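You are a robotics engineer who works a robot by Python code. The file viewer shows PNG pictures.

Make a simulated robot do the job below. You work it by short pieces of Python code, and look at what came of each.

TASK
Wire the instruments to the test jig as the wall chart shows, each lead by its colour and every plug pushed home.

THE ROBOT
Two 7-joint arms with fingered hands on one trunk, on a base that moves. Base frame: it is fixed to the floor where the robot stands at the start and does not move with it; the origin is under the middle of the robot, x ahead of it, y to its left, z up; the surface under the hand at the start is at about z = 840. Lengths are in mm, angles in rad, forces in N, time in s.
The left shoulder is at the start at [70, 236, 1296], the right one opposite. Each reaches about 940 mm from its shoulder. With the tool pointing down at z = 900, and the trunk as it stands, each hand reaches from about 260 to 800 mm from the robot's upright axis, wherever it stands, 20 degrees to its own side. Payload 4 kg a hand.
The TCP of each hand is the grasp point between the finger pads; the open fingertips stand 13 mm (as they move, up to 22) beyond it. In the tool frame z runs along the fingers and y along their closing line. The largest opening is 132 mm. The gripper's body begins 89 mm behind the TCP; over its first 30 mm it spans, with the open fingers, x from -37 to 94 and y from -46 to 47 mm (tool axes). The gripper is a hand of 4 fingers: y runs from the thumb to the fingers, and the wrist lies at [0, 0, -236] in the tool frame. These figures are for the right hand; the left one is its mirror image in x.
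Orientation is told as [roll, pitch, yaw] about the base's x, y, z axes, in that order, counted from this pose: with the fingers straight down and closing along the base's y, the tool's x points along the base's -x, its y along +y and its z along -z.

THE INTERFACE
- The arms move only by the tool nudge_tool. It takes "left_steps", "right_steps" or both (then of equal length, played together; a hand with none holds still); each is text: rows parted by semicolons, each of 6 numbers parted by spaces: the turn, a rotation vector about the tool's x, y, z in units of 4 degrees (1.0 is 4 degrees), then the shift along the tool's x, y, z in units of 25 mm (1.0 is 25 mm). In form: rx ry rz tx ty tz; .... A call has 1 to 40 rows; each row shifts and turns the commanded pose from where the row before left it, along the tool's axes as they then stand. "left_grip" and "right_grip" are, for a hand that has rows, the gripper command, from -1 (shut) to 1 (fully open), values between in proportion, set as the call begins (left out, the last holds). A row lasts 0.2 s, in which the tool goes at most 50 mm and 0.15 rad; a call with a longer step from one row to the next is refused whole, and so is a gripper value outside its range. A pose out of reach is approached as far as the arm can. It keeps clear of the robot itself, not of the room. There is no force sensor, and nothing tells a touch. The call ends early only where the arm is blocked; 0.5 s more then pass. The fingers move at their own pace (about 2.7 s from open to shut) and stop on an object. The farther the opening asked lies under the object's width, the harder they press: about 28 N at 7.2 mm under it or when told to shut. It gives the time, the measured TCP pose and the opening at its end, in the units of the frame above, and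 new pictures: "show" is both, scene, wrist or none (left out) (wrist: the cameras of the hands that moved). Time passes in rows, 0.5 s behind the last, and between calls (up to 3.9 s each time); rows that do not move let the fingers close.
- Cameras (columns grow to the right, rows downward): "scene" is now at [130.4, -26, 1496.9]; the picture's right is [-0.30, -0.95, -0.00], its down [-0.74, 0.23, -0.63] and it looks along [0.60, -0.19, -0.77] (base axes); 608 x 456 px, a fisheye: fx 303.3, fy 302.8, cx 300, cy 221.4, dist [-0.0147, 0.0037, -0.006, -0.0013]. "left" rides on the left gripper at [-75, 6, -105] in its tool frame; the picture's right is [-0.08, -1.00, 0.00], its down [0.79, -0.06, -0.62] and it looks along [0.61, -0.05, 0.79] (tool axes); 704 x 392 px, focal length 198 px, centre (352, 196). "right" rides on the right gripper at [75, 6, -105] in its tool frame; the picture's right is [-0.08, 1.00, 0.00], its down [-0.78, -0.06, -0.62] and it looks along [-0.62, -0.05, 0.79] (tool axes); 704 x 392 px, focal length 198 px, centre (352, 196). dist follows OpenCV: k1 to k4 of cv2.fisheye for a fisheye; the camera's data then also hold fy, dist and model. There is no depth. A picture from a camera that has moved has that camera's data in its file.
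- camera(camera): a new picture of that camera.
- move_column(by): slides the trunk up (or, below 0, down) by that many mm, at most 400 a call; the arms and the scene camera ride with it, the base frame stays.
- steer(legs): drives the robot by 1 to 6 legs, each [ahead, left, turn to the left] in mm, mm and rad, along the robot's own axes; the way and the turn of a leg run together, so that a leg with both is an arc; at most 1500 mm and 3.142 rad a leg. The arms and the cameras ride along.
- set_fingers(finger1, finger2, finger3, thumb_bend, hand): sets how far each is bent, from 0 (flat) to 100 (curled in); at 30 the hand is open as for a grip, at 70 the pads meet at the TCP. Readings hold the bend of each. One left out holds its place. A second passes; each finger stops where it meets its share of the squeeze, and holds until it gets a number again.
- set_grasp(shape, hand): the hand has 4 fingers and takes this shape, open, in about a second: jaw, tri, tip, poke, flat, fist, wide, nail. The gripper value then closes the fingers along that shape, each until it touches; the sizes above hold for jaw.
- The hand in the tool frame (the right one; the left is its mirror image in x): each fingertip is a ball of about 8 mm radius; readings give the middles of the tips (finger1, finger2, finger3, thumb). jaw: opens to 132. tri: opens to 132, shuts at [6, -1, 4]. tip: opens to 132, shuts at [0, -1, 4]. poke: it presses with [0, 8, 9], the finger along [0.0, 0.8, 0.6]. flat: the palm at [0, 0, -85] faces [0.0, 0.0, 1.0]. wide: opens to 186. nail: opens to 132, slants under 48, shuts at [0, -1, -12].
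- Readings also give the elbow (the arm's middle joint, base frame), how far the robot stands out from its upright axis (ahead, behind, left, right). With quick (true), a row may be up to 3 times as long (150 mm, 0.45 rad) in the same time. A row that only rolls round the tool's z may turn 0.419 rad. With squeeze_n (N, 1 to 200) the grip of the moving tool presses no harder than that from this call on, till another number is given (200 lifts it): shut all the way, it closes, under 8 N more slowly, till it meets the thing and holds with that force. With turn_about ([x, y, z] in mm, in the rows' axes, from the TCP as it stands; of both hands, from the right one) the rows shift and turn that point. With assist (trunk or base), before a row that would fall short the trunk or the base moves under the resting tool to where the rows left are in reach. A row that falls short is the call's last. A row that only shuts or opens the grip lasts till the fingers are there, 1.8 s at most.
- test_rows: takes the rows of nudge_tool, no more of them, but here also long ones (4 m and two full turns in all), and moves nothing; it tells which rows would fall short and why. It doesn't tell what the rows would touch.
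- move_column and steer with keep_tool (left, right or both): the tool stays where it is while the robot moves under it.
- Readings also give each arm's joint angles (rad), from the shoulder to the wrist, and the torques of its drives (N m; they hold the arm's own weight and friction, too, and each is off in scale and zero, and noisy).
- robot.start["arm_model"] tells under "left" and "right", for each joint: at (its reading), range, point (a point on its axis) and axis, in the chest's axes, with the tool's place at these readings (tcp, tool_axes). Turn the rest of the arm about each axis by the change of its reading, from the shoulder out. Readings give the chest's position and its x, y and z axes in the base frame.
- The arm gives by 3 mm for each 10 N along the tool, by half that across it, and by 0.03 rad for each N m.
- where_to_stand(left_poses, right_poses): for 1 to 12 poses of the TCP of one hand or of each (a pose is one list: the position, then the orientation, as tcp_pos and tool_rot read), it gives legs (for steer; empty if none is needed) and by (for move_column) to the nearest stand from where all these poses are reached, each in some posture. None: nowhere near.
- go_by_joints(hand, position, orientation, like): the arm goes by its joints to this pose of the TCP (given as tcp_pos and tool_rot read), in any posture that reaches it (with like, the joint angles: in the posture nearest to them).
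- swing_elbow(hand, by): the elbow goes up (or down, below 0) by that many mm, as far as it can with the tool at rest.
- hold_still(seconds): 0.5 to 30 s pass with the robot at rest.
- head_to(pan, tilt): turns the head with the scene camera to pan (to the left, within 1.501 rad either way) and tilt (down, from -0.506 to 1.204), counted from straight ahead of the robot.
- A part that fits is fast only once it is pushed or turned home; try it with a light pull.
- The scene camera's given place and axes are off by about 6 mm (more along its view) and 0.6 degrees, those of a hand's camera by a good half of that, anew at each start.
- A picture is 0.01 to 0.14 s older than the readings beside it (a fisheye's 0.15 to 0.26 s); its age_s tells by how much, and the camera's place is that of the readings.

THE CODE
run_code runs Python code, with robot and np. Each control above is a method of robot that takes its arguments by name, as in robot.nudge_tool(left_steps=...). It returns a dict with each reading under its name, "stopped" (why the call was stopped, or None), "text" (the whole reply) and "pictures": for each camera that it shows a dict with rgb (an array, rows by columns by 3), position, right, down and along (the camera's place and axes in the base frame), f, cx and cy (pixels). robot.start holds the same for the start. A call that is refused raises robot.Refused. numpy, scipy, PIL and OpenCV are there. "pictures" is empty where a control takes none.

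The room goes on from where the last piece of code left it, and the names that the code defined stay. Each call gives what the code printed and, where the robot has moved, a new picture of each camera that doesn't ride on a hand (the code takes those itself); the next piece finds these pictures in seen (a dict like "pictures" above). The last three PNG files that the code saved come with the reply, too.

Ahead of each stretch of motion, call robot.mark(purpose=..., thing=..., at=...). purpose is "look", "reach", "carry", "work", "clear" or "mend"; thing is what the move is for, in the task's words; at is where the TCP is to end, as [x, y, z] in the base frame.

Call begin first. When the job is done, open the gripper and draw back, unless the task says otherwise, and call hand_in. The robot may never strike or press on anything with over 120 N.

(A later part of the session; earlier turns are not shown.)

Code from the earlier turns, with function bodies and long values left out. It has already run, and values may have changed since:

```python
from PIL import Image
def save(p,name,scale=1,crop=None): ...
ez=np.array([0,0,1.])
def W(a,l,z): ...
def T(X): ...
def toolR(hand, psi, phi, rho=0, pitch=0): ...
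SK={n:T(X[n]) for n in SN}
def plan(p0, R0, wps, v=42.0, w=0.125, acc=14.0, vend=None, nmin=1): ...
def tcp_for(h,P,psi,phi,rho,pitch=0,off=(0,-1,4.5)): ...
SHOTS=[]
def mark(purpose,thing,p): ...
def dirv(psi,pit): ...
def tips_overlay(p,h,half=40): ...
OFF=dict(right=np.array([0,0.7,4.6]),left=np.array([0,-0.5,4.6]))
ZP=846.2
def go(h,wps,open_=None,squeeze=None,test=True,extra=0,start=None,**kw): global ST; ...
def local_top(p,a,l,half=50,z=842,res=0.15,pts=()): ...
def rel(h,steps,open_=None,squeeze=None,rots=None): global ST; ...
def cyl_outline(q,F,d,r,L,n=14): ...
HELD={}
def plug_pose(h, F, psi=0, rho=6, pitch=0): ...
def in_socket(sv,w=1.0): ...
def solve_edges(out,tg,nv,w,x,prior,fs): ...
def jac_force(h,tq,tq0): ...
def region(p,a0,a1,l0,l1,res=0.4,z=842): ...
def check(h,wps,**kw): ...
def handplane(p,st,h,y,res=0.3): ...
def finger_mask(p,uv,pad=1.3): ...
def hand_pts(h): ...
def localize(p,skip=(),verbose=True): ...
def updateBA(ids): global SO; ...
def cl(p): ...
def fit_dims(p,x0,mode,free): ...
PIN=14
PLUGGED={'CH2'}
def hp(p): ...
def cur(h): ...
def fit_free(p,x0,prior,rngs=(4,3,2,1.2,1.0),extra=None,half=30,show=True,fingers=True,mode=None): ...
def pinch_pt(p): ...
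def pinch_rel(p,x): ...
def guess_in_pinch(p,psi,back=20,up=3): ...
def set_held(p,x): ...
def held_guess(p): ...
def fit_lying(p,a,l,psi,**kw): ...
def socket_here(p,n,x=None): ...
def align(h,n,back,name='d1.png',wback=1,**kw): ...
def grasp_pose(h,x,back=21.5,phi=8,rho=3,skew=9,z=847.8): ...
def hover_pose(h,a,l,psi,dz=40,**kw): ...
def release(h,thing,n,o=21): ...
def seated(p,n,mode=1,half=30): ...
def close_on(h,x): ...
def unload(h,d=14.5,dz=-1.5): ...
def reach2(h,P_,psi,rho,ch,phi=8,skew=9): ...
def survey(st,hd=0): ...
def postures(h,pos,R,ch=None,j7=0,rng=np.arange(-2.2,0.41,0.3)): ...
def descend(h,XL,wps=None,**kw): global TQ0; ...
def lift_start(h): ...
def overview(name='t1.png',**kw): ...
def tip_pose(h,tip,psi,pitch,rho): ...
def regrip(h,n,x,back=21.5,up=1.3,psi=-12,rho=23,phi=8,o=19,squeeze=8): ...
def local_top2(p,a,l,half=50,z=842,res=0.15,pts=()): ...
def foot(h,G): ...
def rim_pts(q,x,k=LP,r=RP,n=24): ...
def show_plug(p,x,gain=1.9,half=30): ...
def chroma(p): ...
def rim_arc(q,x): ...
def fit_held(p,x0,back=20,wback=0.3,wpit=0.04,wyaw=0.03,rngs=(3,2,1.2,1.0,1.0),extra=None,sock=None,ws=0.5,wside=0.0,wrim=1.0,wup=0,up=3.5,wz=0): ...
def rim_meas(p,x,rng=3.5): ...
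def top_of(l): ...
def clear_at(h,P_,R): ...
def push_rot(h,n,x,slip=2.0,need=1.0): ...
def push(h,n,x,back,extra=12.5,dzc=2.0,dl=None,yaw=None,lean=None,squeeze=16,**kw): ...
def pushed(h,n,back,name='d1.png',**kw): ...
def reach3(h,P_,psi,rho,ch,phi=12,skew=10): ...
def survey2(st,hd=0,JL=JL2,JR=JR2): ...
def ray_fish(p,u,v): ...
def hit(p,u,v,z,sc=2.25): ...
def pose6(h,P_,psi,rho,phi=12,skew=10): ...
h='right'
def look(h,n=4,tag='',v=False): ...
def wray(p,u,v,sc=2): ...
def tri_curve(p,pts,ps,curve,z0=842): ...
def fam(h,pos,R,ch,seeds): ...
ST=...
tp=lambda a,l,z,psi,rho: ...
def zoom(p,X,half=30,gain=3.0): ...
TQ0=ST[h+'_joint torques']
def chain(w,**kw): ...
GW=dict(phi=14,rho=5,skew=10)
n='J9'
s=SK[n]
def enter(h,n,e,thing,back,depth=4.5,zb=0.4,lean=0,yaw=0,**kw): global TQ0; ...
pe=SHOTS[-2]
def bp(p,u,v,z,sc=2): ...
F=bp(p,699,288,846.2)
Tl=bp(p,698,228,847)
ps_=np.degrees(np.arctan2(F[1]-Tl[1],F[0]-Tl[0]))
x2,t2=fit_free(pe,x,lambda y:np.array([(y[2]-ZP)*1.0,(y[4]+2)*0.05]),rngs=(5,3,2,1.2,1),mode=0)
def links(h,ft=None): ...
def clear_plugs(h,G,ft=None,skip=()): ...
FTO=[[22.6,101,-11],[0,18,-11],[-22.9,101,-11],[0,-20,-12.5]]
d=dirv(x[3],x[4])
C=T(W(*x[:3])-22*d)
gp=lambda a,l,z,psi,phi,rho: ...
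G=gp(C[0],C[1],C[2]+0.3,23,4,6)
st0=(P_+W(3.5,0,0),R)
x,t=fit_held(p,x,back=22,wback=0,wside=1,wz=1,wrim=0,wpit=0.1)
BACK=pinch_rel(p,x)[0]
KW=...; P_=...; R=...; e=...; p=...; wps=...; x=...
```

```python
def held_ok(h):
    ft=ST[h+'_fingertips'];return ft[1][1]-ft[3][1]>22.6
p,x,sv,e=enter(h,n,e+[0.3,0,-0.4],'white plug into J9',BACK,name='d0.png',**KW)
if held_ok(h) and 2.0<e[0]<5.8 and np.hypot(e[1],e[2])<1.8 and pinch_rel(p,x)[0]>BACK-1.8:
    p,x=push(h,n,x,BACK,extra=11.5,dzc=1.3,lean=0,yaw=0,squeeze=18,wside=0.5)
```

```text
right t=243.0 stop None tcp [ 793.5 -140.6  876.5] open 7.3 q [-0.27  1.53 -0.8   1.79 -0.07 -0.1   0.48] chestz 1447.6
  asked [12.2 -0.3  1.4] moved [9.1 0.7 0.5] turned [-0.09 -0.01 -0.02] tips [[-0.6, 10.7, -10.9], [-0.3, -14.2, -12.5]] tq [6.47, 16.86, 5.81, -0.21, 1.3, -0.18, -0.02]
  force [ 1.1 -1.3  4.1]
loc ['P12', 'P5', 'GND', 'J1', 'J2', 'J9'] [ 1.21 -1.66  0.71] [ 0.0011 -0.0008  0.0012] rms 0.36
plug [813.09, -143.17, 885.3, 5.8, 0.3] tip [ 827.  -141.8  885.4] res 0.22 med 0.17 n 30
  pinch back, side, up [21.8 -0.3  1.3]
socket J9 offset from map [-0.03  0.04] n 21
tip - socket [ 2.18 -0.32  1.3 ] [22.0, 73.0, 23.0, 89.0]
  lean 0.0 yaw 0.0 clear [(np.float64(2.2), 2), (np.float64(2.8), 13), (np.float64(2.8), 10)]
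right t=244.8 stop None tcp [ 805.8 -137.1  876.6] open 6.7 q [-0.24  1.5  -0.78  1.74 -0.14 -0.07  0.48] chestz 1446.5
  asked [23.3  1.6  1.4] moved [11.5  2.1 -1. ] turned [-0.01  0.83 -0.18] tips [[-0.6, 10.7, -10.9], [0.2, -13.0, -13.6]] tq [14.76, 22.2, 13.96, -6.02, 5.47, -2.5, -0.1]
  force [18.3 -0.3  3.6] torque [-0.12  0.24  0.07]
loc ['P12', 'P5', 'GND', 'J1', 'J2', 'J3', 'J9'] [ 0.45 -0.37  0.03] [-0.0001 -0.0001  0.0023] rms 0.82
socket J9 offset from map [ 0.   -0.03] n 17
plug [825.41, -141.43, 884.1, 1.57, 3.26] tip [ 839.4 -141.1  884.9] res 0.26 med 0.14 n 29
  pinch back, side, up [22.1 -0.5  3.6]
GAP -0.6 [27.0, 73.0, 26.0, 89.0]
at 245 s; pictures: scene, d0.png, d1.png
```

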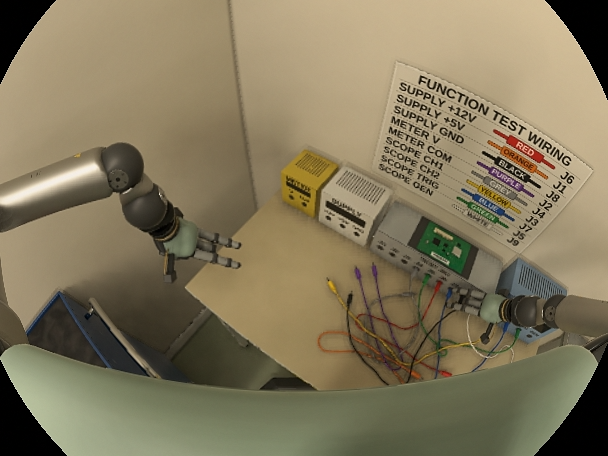

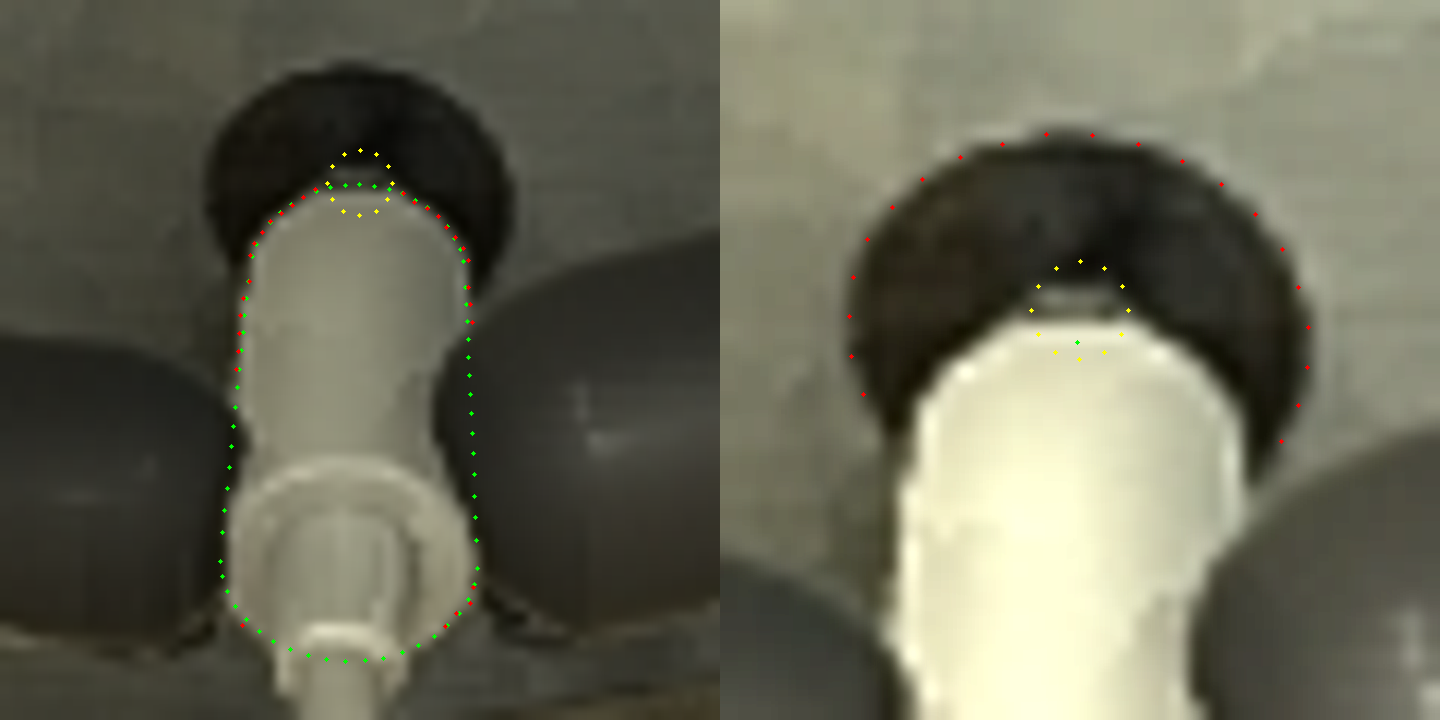

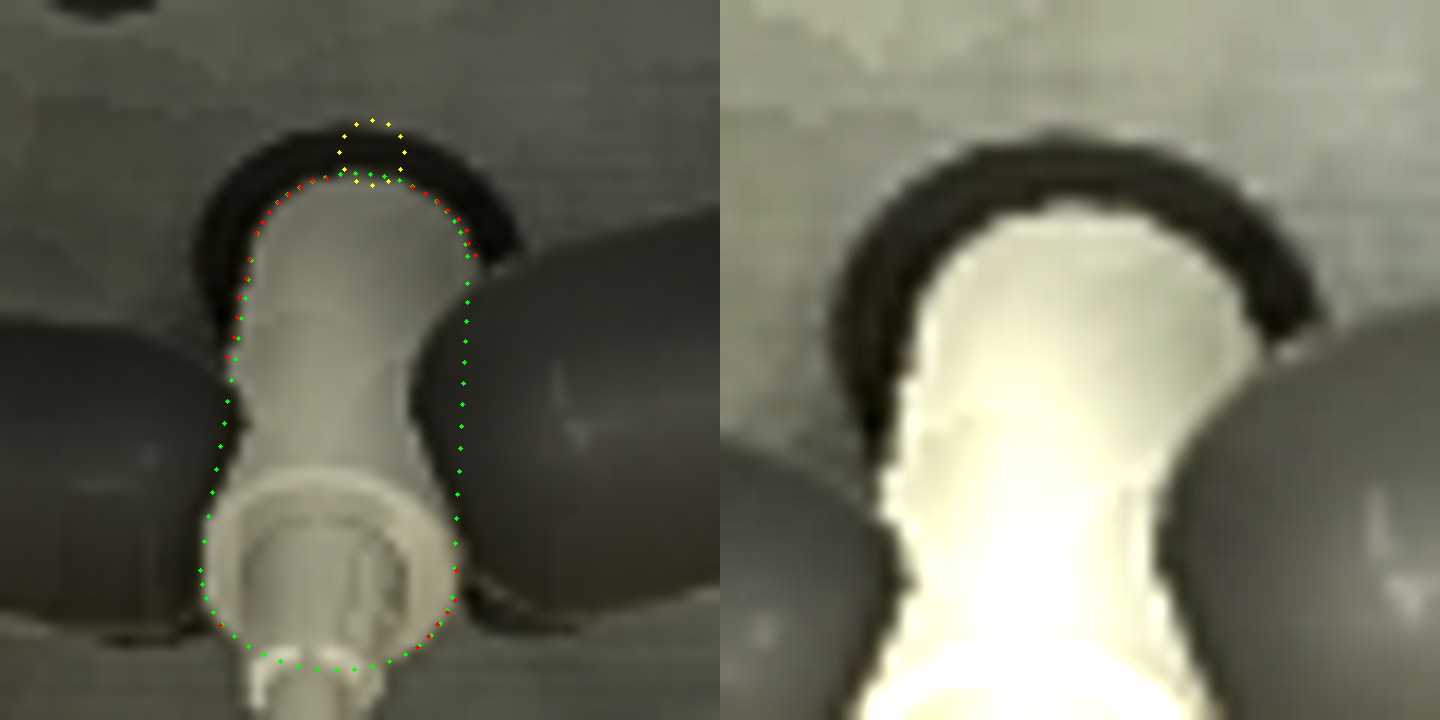

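```python
unload(h,d=13.5,dz=-1.2)
p,x=pushed(h,n,22,wside=0.5,name='d0.png')
assert SK[n][0]-x[0]<0.8
release(h,'white plug in J9',n,o=21)
P_,R=cur(h);H=hover_pose(h,480,-371,183,dz=42,**GW)
wps=[(P_+W(-14,-4,26),R),(W(710,-225,955),toolR(h,55,14,10)),(W(575,-345,945),toolR(h,135,14,5)),H];check(h,wps)
mark('reach','other white plug',H[0]-42*ez)
go(h,wps,v=47,w=0.14,acc=14)
p=look(h,v=True);save(p,'r1.png',2)
```

```text
right t=245.6 stop None tcp [ 803.7 -138.6  876. ] open 5.8 q [-0.25  1.51 -0.79  1.76 -0.11 -0.08  0.48] chestz 1446.4
  asked [-13.5   0.   -1.2] moved [-1.6  1.2 -0.1] turned [ 0.15 -0.61 -0.02] tips [[-0.6, 10.7, -10.9], [0.2, -13.0, -13.6]] tq [7.08, 16.9, 6.76, -0.6, 1.91, -0.31, -0.16]
  force [ 2.9 -0.4  2.9]
loc ['J9'] [ 0.64 -1.06  0.07] [-0.0003 -0.0002  0.0014] rms 0.08
socket J9 offset from map [ 0.08 -0.04] n 17
plug [825.41, -141.46, 884.05, 0.89, 3.8] tip [ 839.4 -141.2  885. ] res 0.28 med 0.15 n 29
  pinch back, side, up [23.1 -0.4  3.9]
GAP -0.6 [27.0, 73.0, 26.0, 89.0]
right t=247.4 stop None tcp [ 805.7 -137.6  876.3] open 21.6 q [-0.25  1.51 -0.79  1.75 -0.11 -0.08  0.48] chestz 1446.4
  asked [0. 0. 0.] moved [-0.9  0.1 -0.7] turned [ 0.01 -0.01 -0.13] tips [[0.4, 18.8, -11.6], [0.0, -20.2, -13.0]] tq [5.17, 15.86, 4.91, 0.47, 0.74, 0.16, -0.04]
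  clearance panel 10.6 (0, 13) of 29 bench 35.3
right t=253.2 stop None tcp [ 487.5 -371.4  880.5] open 21.6 q [-0.79  1.72 -0.98  2.02 -0.05 -0.3  -2.64] chestz 1444.9
  rows 27 err [0.4 3.9 1.4] [ 0.0001 -0.002   0.0008] tips [[0.4, 18.8, -11.6], [0.0, -20.2, -13.0]]
loc none
at 253 s; pictures: scene, d0.png, r1.png
```

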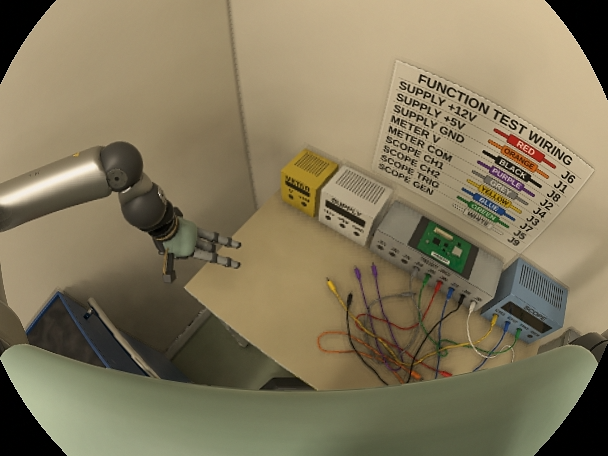

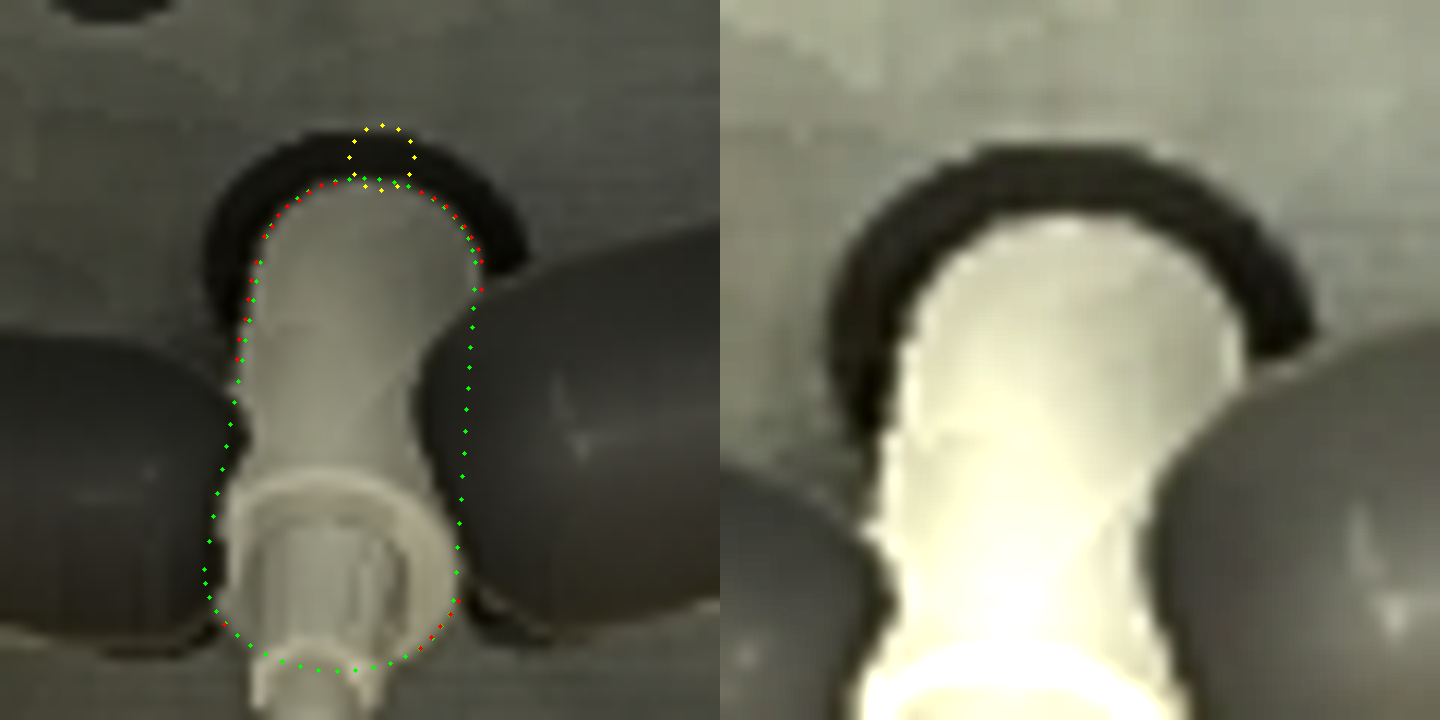

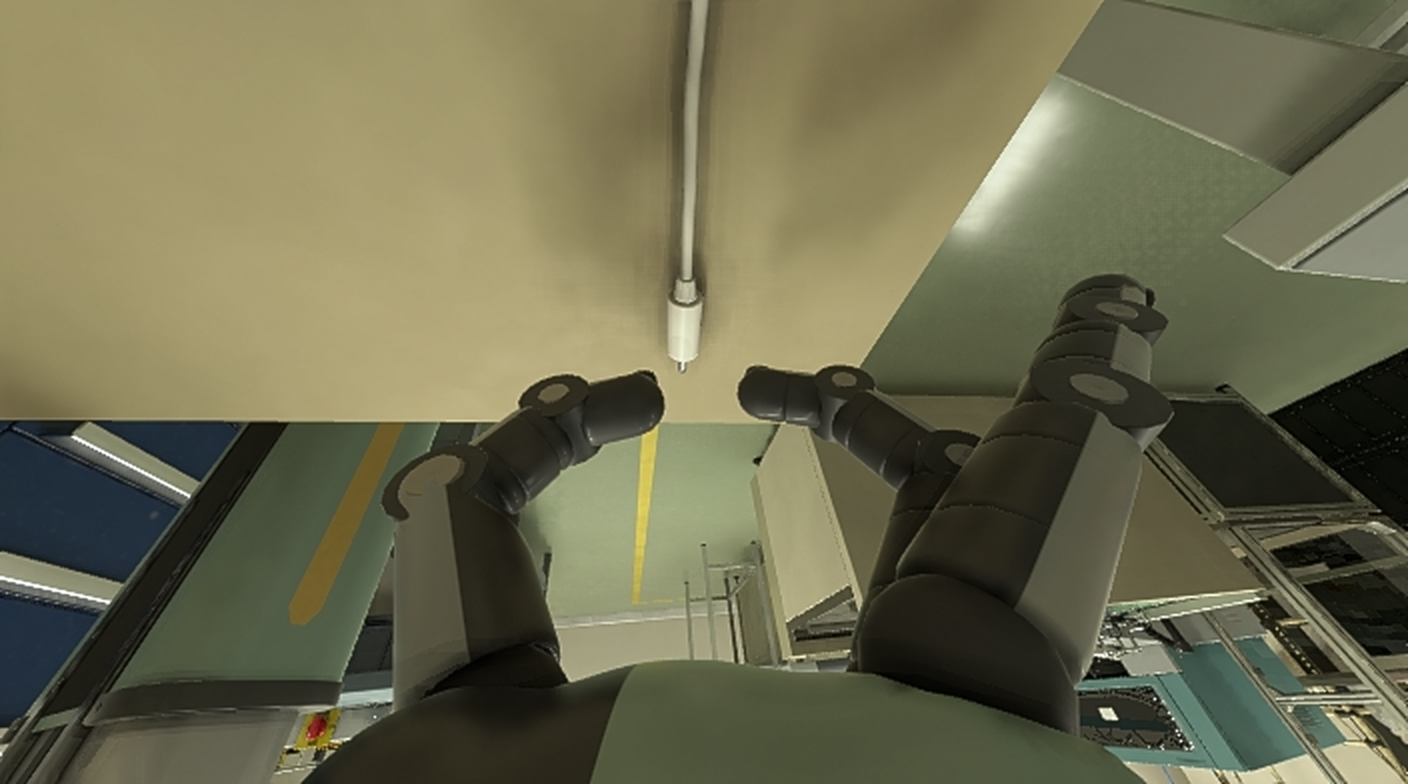

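```python
ph=p
i=pe['id'];pa=SHOTS[i-1];print(i,pa['cam'],pa['st']['time_s'],pe['st']['time_s'])
xa=np.array([802.9,-144.88,885.46,4.52,1.46]);Pa,Ra=hp(pa);Pb,Rb=hp(pe)
tip=W(*xa[:3])+PIN*dirv(xa[3],xa[4]);tb=T(Pb+Rb@Ra.T@(tip-Pa));print('tip before',np.round(T(tip)-SK['J9'],2),'would-be tip after',np.round(tb-SK['J9'],2),'hand moved',np.round(T(Pb-Pa),2))
print(pa['st']['right_tcp_pos'],pe['st']['right_tcp_pos'])
p=ph;XL,t=fit_lying(p,480,-370,188);Image.fromarray(np.hstack([t,show_plug(p,XL,1.2)])).save('d1.png')
```

```text
118 right 231.9 233.4
tip before [-7.99 -2.37  1.78] would-be tip after [ 6.34 -0.04 -0.71] hand moved [14.61  2.54 -3.62]
[683.8, -407.8, 879.7] [697.9, -411.1, 876.0]
plug [464.28, -367.74, 846.2, 183.72, 0.0] tip [ 450.3 -368.6  846.2] res 0.64 med 0.34 n 54
at 253 s; pictures: d1.png
```

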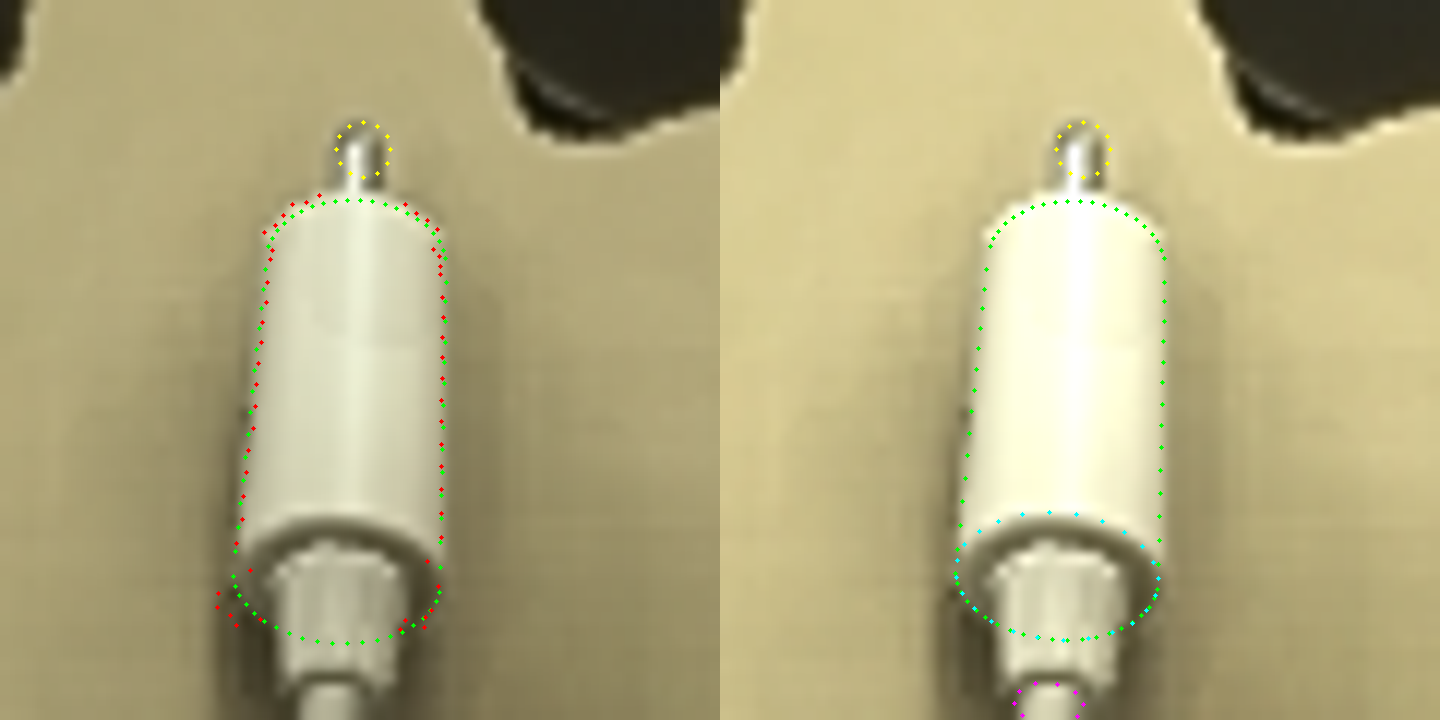

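```python
print(bp(p,1100,0,840),bp(p,862,365,840),ST[h+'_fingertips'])
GW2=dict(phi=14,rho=2,skew=9)
G=grasp_pose(h,XL,back=22.5,**GW2);foot(h,G)
p,x,t=descend(h,XL,back=22.5,z=847.5,**GW2)
pr=pinch_rel(p,x)
if abs(pr[1])<3.3 and 19.3<pr[0]<24 and pr[2]<5:
    p,x,t,BACK=close_on(h,x)
    x[4]=0;x,t=fit_held(p,x,back=21,wback=0,wside=1,wz=3,wrim=0,wpit=1);set_held(p,x);BACK=pinch_rel(p,x)[0]
Image.fromarray(np.hstack([t,show_plug(p,x,1.2)])).save('d1.png')
```

```text
[ 581.88046405 -456.96832682  840.        ] [ 451.96761561 -458.84905511  840.        ] [[23.2, 102.7, -11.6], [0.4, 18.8, -11.6], [-22.6, 101.7, -11.7], [0.0, -20.2, -13.0]]
0 [ 531.3 -461.6  845.7] under -2.8
1 [ 491.2 -384.5  848.3] under -0.2
2 [ 487.7 -470.1  856.8] under 8.3
3 [ 482.6 -346.5  848.4] under -0.1
6 [ 531.8 -450.1  858.3] under 8.3
13 [ 478.2 -324.9  849.5] under -0.5
15 [ 497.2 -405.5  853.9] under 5.4
  clearance panel 223.6 (0, 8) of 3 bench -3.1
right t=254.6 stop None tcp [ 483.4 -368.7  837.6] open 22.3 q [-0.76  1.58 -0.94  1.87 -0.11 -0.22 -2.7 ] chestz 1445.3
  rows 5 err [-1.4 -0.2  1.1] [ 0.0008  0.0007 -0.0024] tips [[0.4, 18.8, -11.6], [0.0, -20.2, -13.0]]
  force [ 0.9 -1.  -5.6]
loc none
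plug [463.57, -368.14, 846.2, 184.63, 0.0] tip [ 449.6 -369.3  846.2] res 0.43 med 0.19 n 54
  pinch [22.   1.   2.6]
right t=255.9 stop None tcp [ 483.9 -369.3  838.2] open 9.2 q [-0.76  1.58 -0.94  1.87 -0.11 -0.23 -2.7 ] chestz 1445.2
  asked [0. 0. 0.] moved [ 1.4  1.3 -0.1] turned [-0.22 -0.29 -0.03] tips [[0.4, 9.8, -11.2], [0.0, -15.7, -13.1]] tq [0.03, 10.09, -0.84, 0.82, -0.47, 0.01, -0.05]
plug [463.99, -365.93, 846.2, 180.73, 2.28] tip [ 450.  -366.1  846.8] res 0.47 med 0.22 n 32
  pinch [22.3 -1.7  3.3] [[0.4, 9.8, -11.2], [0.0, -15.7, -13.1]] [3.0, 74.0, 7.0, 55.0]
plug [464.17, -366.17, 846.21, 186.06, 0.06] tip [ 450.3 -367.6  846.2] res 0.46 med 0.17 n 32
  pinch back, side, up [22.3  0.   2.3]
at 256 s; pictures: scene, d1.png
```

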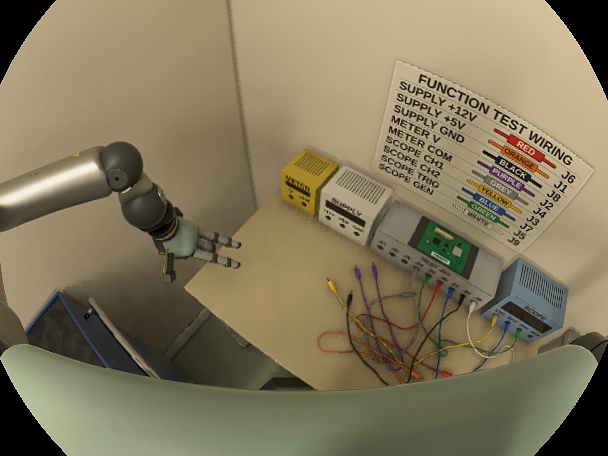

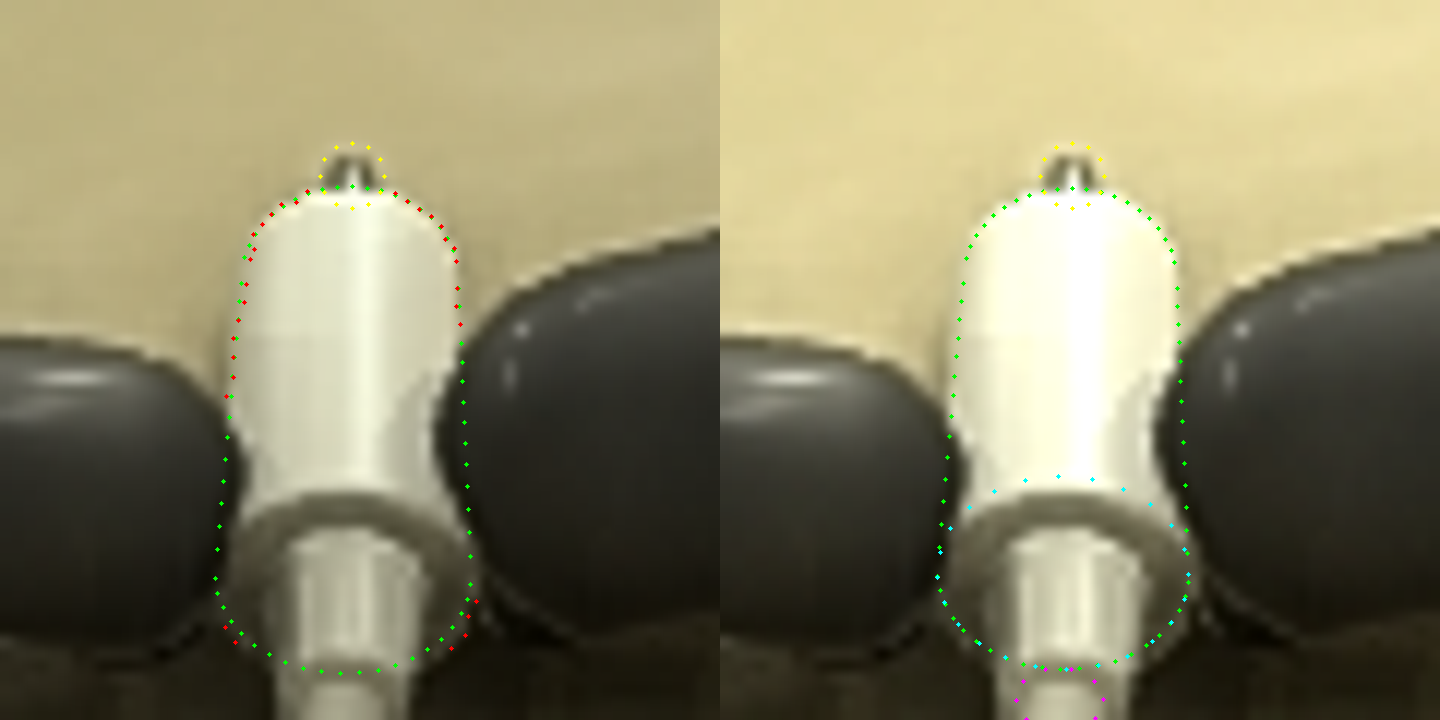

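```python
n='GEN';s=SK[n];P_,R=cur(h)
PRE=plug_pose(h,(s[0]-22,s[1],s[2]),psi=3,rho=17,pitch=1.5)
wps=[(P_+W(0,0,22),R),plug_pose(h,(478,-335,900),psi=140,rho=6),plug_pose(h,(535,-300,922),psi=72,rho=9),plug_pose(h,(635,-335,928),psi=12,rho=13),plug_pose(h,(740,-380,910),psi=-4,rho=16),plug_pose(h,(790,-378.5,888),psi=3,rho=17,pitch=1.5),PRE]
check(h,wps);print([(round(a,1),i) for a,i in clear_at(h,PRE[0]+W(24,0,0),PRE[1])[:4]])
mark('carry','white plug to GEN',PRE[0])
go(h,wps,v=40,w=0.14,acc=10,start=lift_start(h),squeeze=7)
KW=dict(wrim=0,wback=0.7,wside=1,wup=0.2,up=3.0,wpit=0.08)
p,x,sv,e=align(h,n,BACK,name='d0.png',**KW);save(p,'r1.png',2)
```

```text
clearance panel 7.5 (31, 17) of 32 bench 9.5
[(np.float64(3.5), 10), (np.float64(4.8), 13), (np.float64(5.4), 2), (np.float64(6.6), 14)]
right t=262.5 stop None tcp [ 782.  -377.9  873.7] open 6.9 q [-0.35  1.6  -1.23  1.34  0.44  0.36  0.64] chestz 1444.7
  rows 31 err [-0.  -3.8 -2.7] [ 0.003   0.0048 -0.0022] tips [[-0.4, 10.8, -9.4], [0.2, -14.4, -12.8]]
loc ['J2', 'J3', 'GEN'] [-0.38 -1.73  0.54] [ 0.0016 -0.0003  0.0003] rms 0.43
plug [802.39, -382.3, 881.13, 3.24, 4.57] tip [ 816.3 -381.5  882.2] res 0.25 med 0.13 n 34
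  pinch back, side, up [22.   0.7  3.5]
socket GEN offset from map [0.01 0.01] n 26
tip - socket [-8.54 -3.31 -1.8 ] [15.0, 73.0, 15.0, 56.0]
at 263 s; pictures: scene, d0.png, r1.png
```

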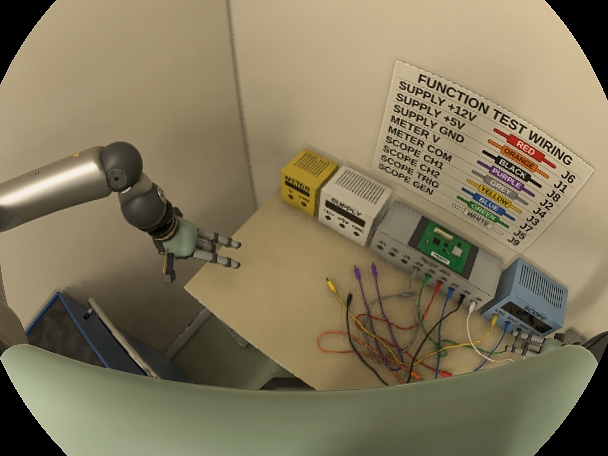

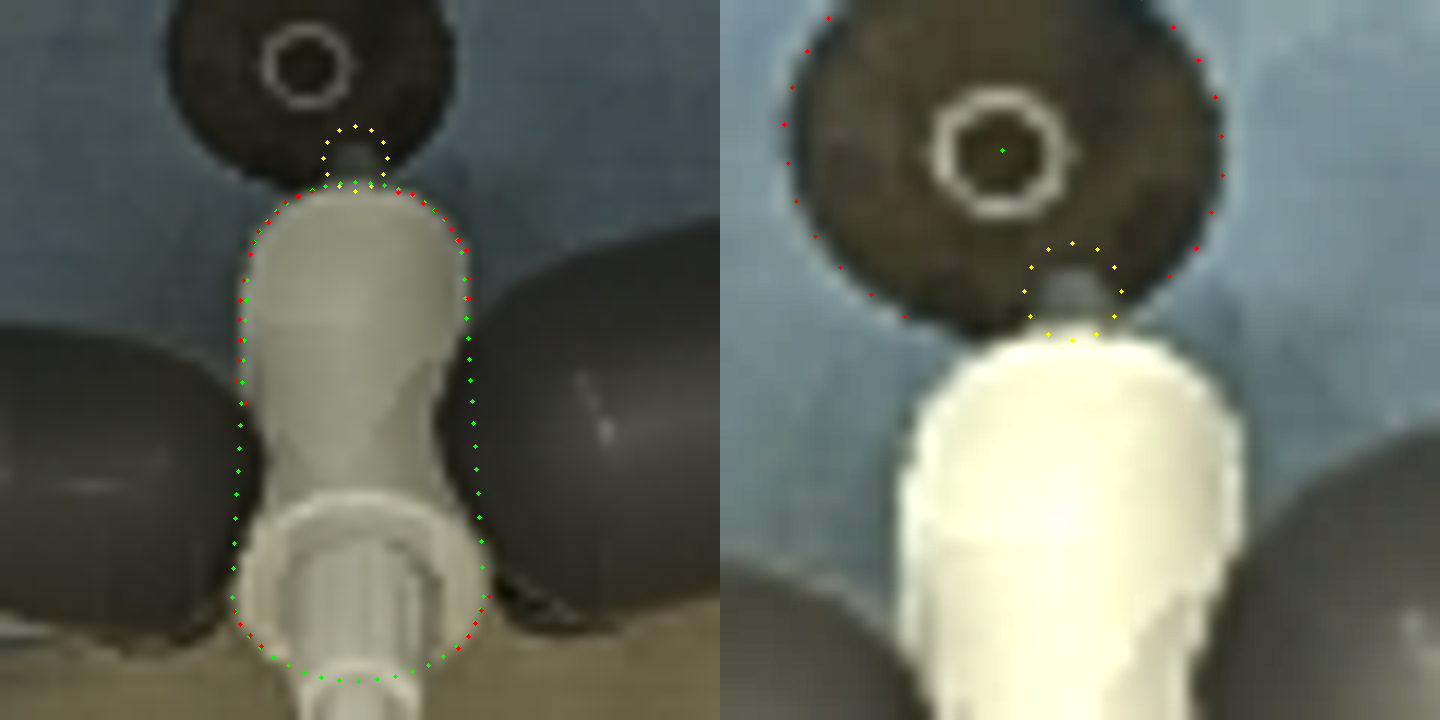

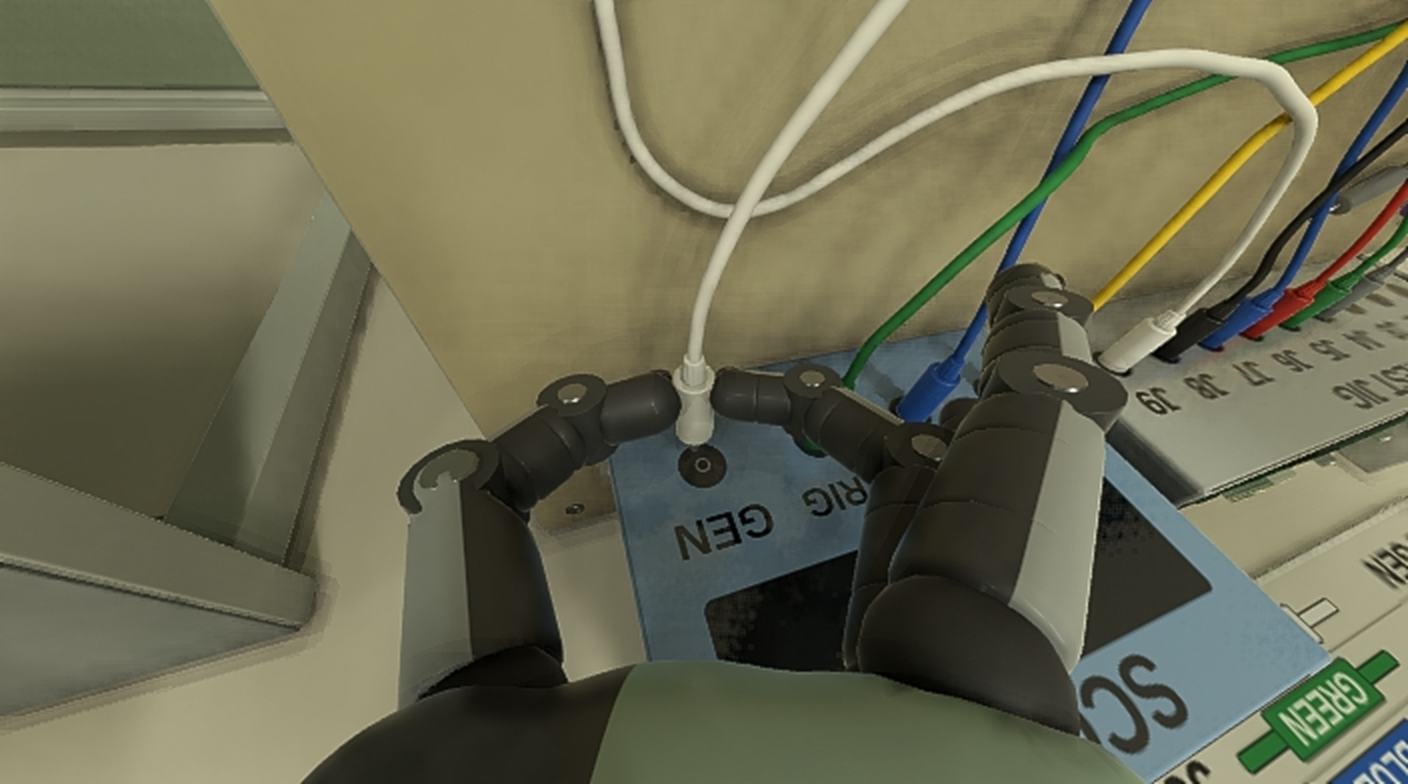

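```python
def insert(h,n,e,thing,BACK,KW,zb=0.8,extra=11.5,lean=0,yaw=0,pk=dict(wside=0.5),dzc=1.2):
    global p,x,sv
    if np.hypot(e[1],e[2]-zb)>1.3 or lean or yaw:
        P_,R=cur(h);tip=T(R@(HELD[h][0]+PIN*HELD[h][1]));rv=np.array([0,-lean,yaw]);e=np.array(e)+np.cross(np.radians(rv),tip)
        mark('work',thing,P_+W(-e[0]+14,-e[1],-e[2]))
        rel(h,[(max(0,-e[0]-3.5),-e[1],-e[2]+zb)],rots=[rv])
        p,x,sv,e=align(h,n,BACK,name='d0.png',**KW)
        if not held_ok(h) or np.hypot(e[1],e[2]-zb)>2.5: return 'check',e
    p,x,sv,e=enter(h,n,e,thing,BACK,zb=zb,name='d0.png',**KW)
    if not(held_ok(h) and 1.8<e[0]<5.8 and abs(e[1])<1.6 and -0.8<e[2]<2.3 and pinch_rel(p,x)[0]>BACK-1.8): return 'entered?',e
    p,x=push(h,n,x,BACK,extra=extra,dzc=dzc,lean=0,yaw=0,squeeze=18,**pk)
    return 'pushed',SK[n][0]-x[0]
print(insert(h,n,e,'white plug into GEN',BACK,KW))
```

```text
right t=263.0 stop None tcp [ 786.8 -373.8  876.6] open 6.9 q [-0.34  1.61 -1.22  1.34  0.42  0.36  0.64] chestz 1444.7
  asked [5.  3.3 2.6] moved [4.7 6.6 1.8] turned [-0.08  0.06  0.01] tips [[-0.4, 10.8, -9.4], [0.2, -14.4, -12.8]] tq [1.76, 19.74, 0.85, -3.22, 0.64, 0.06, -0.09]
loc ['GEN'] [-0.11 -2.63  0.3 ] [ 0.001  -0.0002 -0.0006] rms 0.07
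plug [807.09, -378.31, 883.3, 3.14, 4.94] tip [ 821.  -377.6  884.5] res 0.24 med 0.12 n 34
  pinch back, side, up [22.   0.7  3.7]
socket GEN offset from map [0.   0.01] n 23
tip - socket [-3.84  0.65  0.45] [15.0, 73.0, 15.0, 56.0]
right t=264.4 stop None tcp [ 795.5 -375.6  877.4] open 7.1 q [-0.33  1.6  -1.21  1.32  0.39  0.38  0.64] chestz 1444.1
  asked [ 8.3 -0.6  0.3] moved [ 7.6  0.8 -0.2] turned [-0.03  0.01  0.  ] tips [[0.7, 10.6, -10.7], [0.2, -14.4, -12.8]] tq [3.63, 20.57, 2.62, -4.83, 1.34, -0.45, -0.06]
  force [ 4.8 -0.2 -2.5]
loc ['GEN'] [ 0.23 -2.55  0.94] [ 0.0011 -0.0008 -0.0005] rms 0.13
plug [814.7, -379.27, 883.74, 3.85, 7.51] tip [ 828.5 -378.3  885.6] res 0.21 med 0.12 n 33
  pinch back, side, up [21.7  0.6  5.7]
socket GEN offset from map [ 0.03 -0.04] n 21
tip - socket [ 3.68 -0.16  1.57] [15.0, 73.0, 15.0, 89.0]
  lean 0.0 yaw 0.0 clear [(np.float64(2.3), 2), (np.float64(2.8), 10), (np.float64(4.9), 13)]
right t=266.1 stop None tcp [ 808.  -374.5  878.3] open 4.8 q [-0.3   1.59 -1.18  1.28  0.33  0.42  0.63] chestz 1443.9
  asked [21.7  1.   3.5] moved [12.3  3.2  1. ] turned [-0.02  0.79  0.01] tips [[0.7, 10.6, -10.7], [-0.4, -14.0, -11.8]] tq [9.76, 27.68, 8.68, -9.75, 3.87, -2.75, -0.03]
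  force [17.7 -1.4  1.2] torque [0.38 0.7  0.28]
loc ['GEN'] [-0.13 -2.42  0.34] [ 0.001  -0.0002 -0.0004] rms 0.10
socket GEN offset from map [0.01 0.01] n 8
plug [820.68, -378.6, 883.64, 3.44, 6.13] tip [ 834.6 -377.8  885.1] res 0.41 med 0.17 n 30
  pinch back, side, up [15.2  0.5  5.7]
GAP 4.2 [26.0, 74.0, 26.0, 90.0]
('pushed', np.float64(4.182981658414178))
at 266 s; pictures: scene, d0.png, d1.png
```

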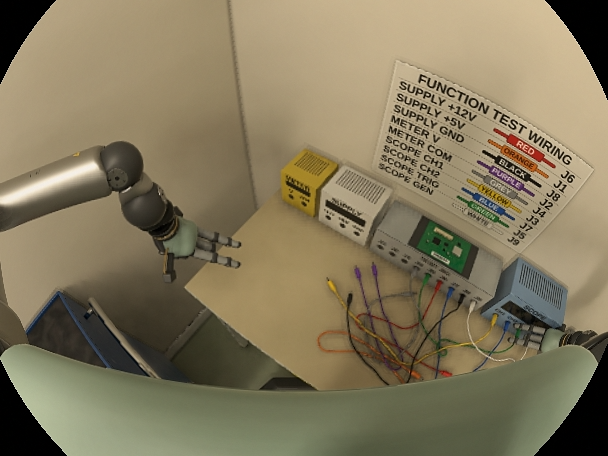

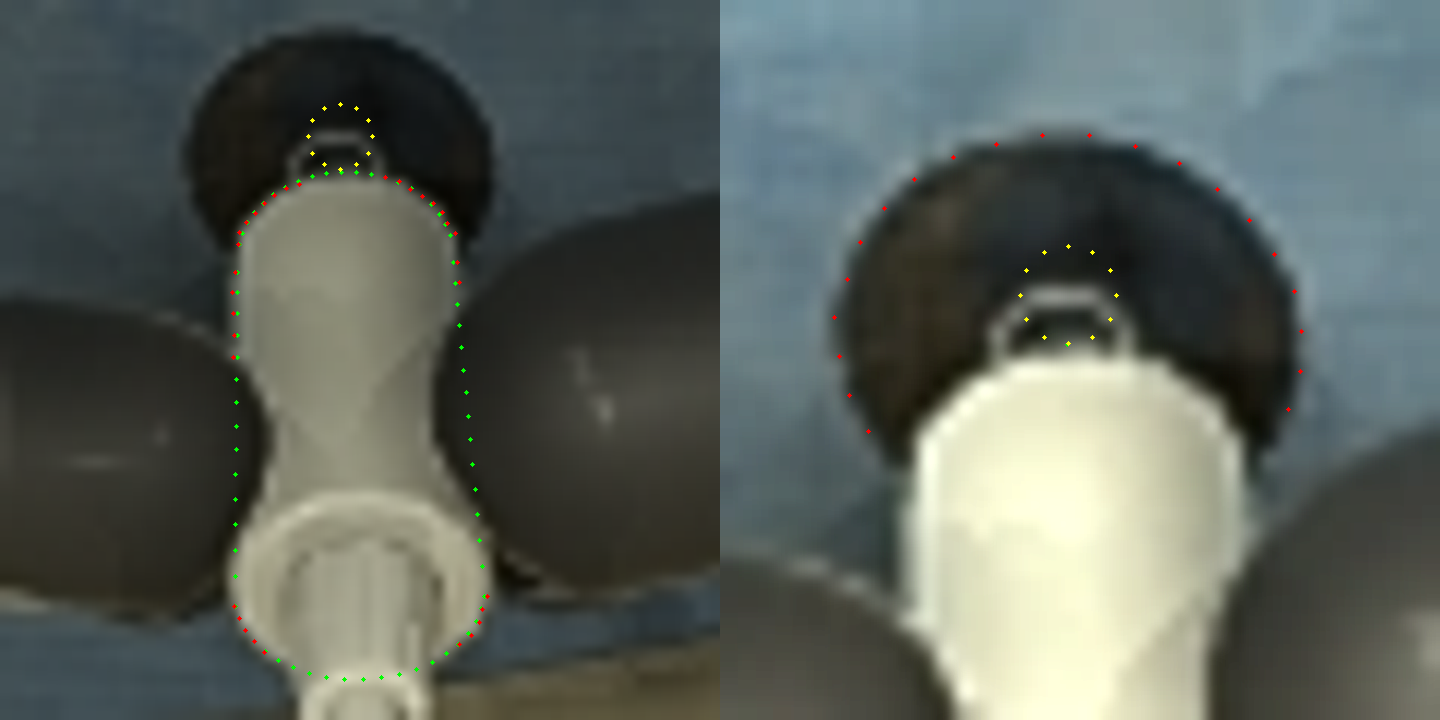

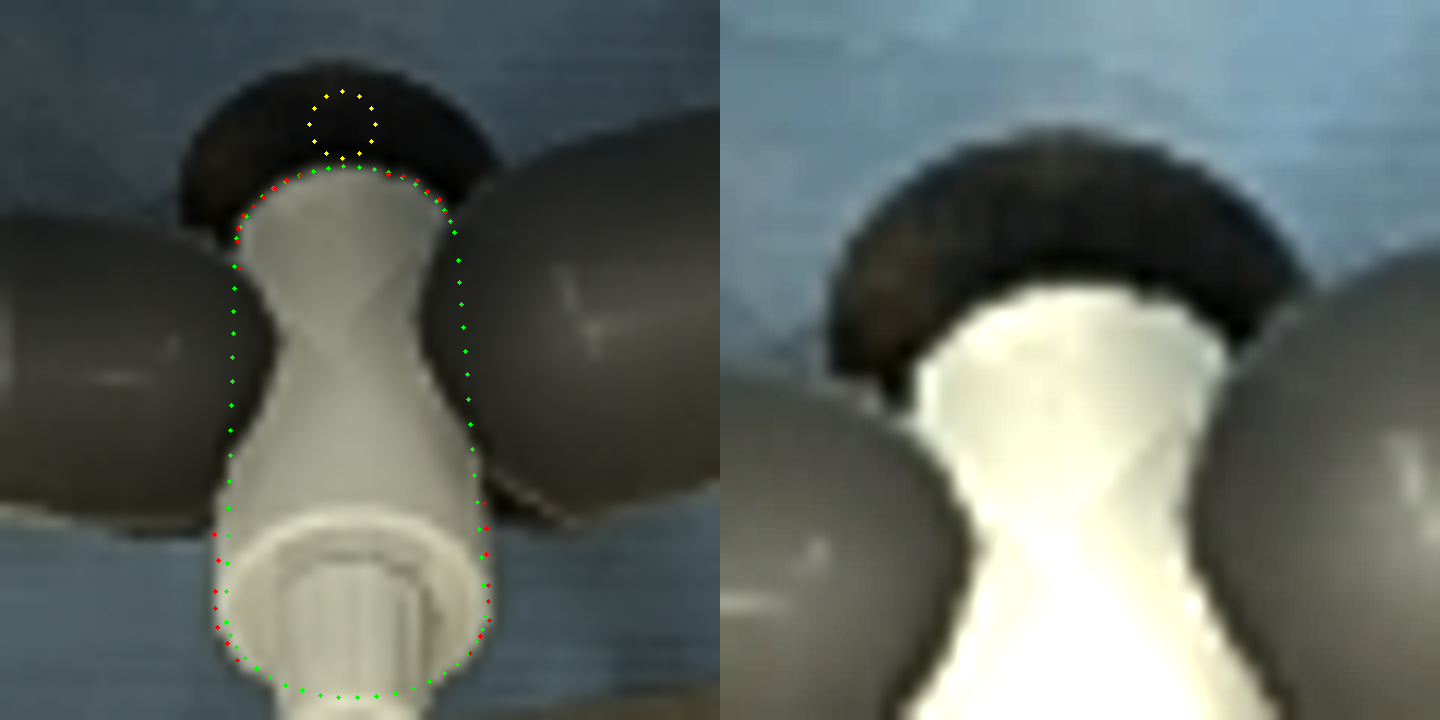

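```python
def retake(h,n,x,thing,excess,zex,KW=dict(wside=0.5),o=17.5,back=22.0,up=0.8):
    # excess: how far the commanded pose stands ahead of the measured one; zex: the same upward
    global p,TQ0
    pr=pinch_rel(p,x);da=-(excess+back-pr[0]);dz=-(zex+pr[2]-up)
    mark('mend',thing,cur(h)[0]+W(pr[0]-back,0,up-pr[2]))
    rel(h,[(da*0.3,0,dz*0.1),(da*0.35,0,dz*0.4),(da*0.35,0,dz*0.5)],open_=o)
    p=look(h,v=True);sv=socket_here(p,n,x)[0];x,t=fit_held(p,x,back=back,wback=0,sock=sv,ws=0.7,wrim=0);pr=pinch_rel(p,x)
    Image.fromarray(t).save('d0.png')
    if abs(pr[0]-back)>1.5 or abs(pr[1])>2 or abs(pr[2]-up)>1.6:
        P_,R=cur(h);y=T(R[:,1]);u=-T(R[:,2]);u[0]=0;y[0]=0
        rel(h,[np.array([pr[0]-back,0,0])-pr[1]*y/np.linalg.norm(y)+(up-pr[2])*u/np.linalg.norm(u)])
    rel(h,[(0,0,0)]*2,open_=0,squeeze=14);TQ0=ST[h+'_joint torques']
    p=look(h,v=True);sv=socket_here(p,n,x)[0];x,t=fit_held(p,x,back=back,wback=0.05,sock=sv,ws=0.7,wrim=0,**KW);set_held(p,x);B=pinch_rel(p,x)[0]
    if not(held_ok(h) and 19<B<24.5): return p,x
    mark('work',thing,cur(h)[0]+W(SK[n][0]-x[0],0,0))
    return push(h,n,x,B,extra=12,dzc=1.2,lean=0,yaw=0,squeeze=18,**KW)
p,x=retake(h,n,x,'white plug into GEN',10.5,1.0)
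```

```text
right t=267.2 stop None tcp [ 802.  -375.7  875.1] open 16.5 q [-0.32  1.6  -1.2   1.31  0.38  0.39  0.63] chestz 1443.9
  asked [-17.3  -0.   -5.9] moved [-5.3  1.  -2.4] turned [-0.19 -0.83  0.08] tips [[-0.6, 15.7, -11.3], [0.3, -19.7, -12.6]] tq [1.65, 19.35, 1.14, -3.92, 0.76, 0.04, 0.0]
loc ['J3', 'GEN'] [-0.39 -0.9  -0.1 ] [ 0.0005  0.0002 -0.    ] rms 0.07
socket GEN offset from map [-0.04  0.05] n 22
plug [816.25, -379.0, 885.6, 1.24, -2.09] tip [ 830.2 -378.7  885.1] res 0.38 med 0.19 n 54
  pinch back, side, up [17.1 -1.9 -0.1]
right t=268.5 stop None tcp [ 794.6 -372.5  876.6] open 18.8 q [-0.33  1.6  -1.21  1.33  0.39  0.38  0.63] chestz 1443.9
  asked [-4.9  1.5  1.4] moved [-6.5  4.7  0.7] turned [ 0.   -0.13  0.02] tips [[-0.2, 16.9, -11.1], [-1.1, -18.7, -12.7]] tq [1.58, 20.12, 1.11, -3.4, 0.68, 0.02, -0.06]
right t=269.9 stop None tcp [ 795.4 -373.3  876.1] open 7.9 q [-0.33  1.6  -1.21  1.33  0.39  0.38  0.63] chestz 1443.9
  asked [0. 0. 0.] moved [ 0.2 -0.5  0.1] turned [-0.01  0.01 -0.04] tips [[-0.5, 11.3, -11.8], [0.5, -13.7, -12.5]] tq [2.08, 19.81, 1.28, -3.17, 0.82, 0.29, -0.06]
loc ['GEN'] [ 0.01 -2.46 -0.32] [-0.0001  0.0003 -0.001 ] rms 0.15
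socket GEN offset from map [0.07 0.03] n 21
plug [815.32, -378.77, 885.87, 3.81, -8.36] tip [ 829.1 -377.9  883.8] res 0.24 med 0.13 n 32
  pinch back, side, up [22.5  0.7 -3. ]
  lean 0.0 yaw 0.0 clear [(np.float64(3.4), 2), (np.float64(3.5), 10), (np.float64(5.7), 13)]
right t=271.6 stop None tcp [ 802.  -373.8  873.7] open 7.8 q [-0.3   1.58 -1.18  1.29  0.32  0.41  0.62] chestz 1444.6
  asked [21.5  1.  -1.4] moved [ 6.   2.1 -2. ] turned [ 0.01  0.85 -0.16] tips [[-0.5, 11.3, -11.8], [0.5, -13.4, -12.8]] tq [12.4, 26.07, 11.33, -9.37, 4.93, -3.18, -0.09]
  force [22.8  1.2 -5.7] torque [0.16 0.34 0.19]
loc ['GEN'] [ 0.08 -2.17 -0.05] [-0.      0.     -0.0009] rms 0.13
socket GEN offset from map [ 0.03 -0.01] n 21
plug [821.75, -377.9, 883.53, -3.99, 11.32] tip [ 835.4 -378.9  886.3] res 0.40 med 0.10 n 35
  pinch back, side, up [22.2 -0.6  6.1]
GAP 3.1 [22.0, 74.0, 18.0, 90.0]
at 272 s; pictures: scene, d0.png, d1.png
```

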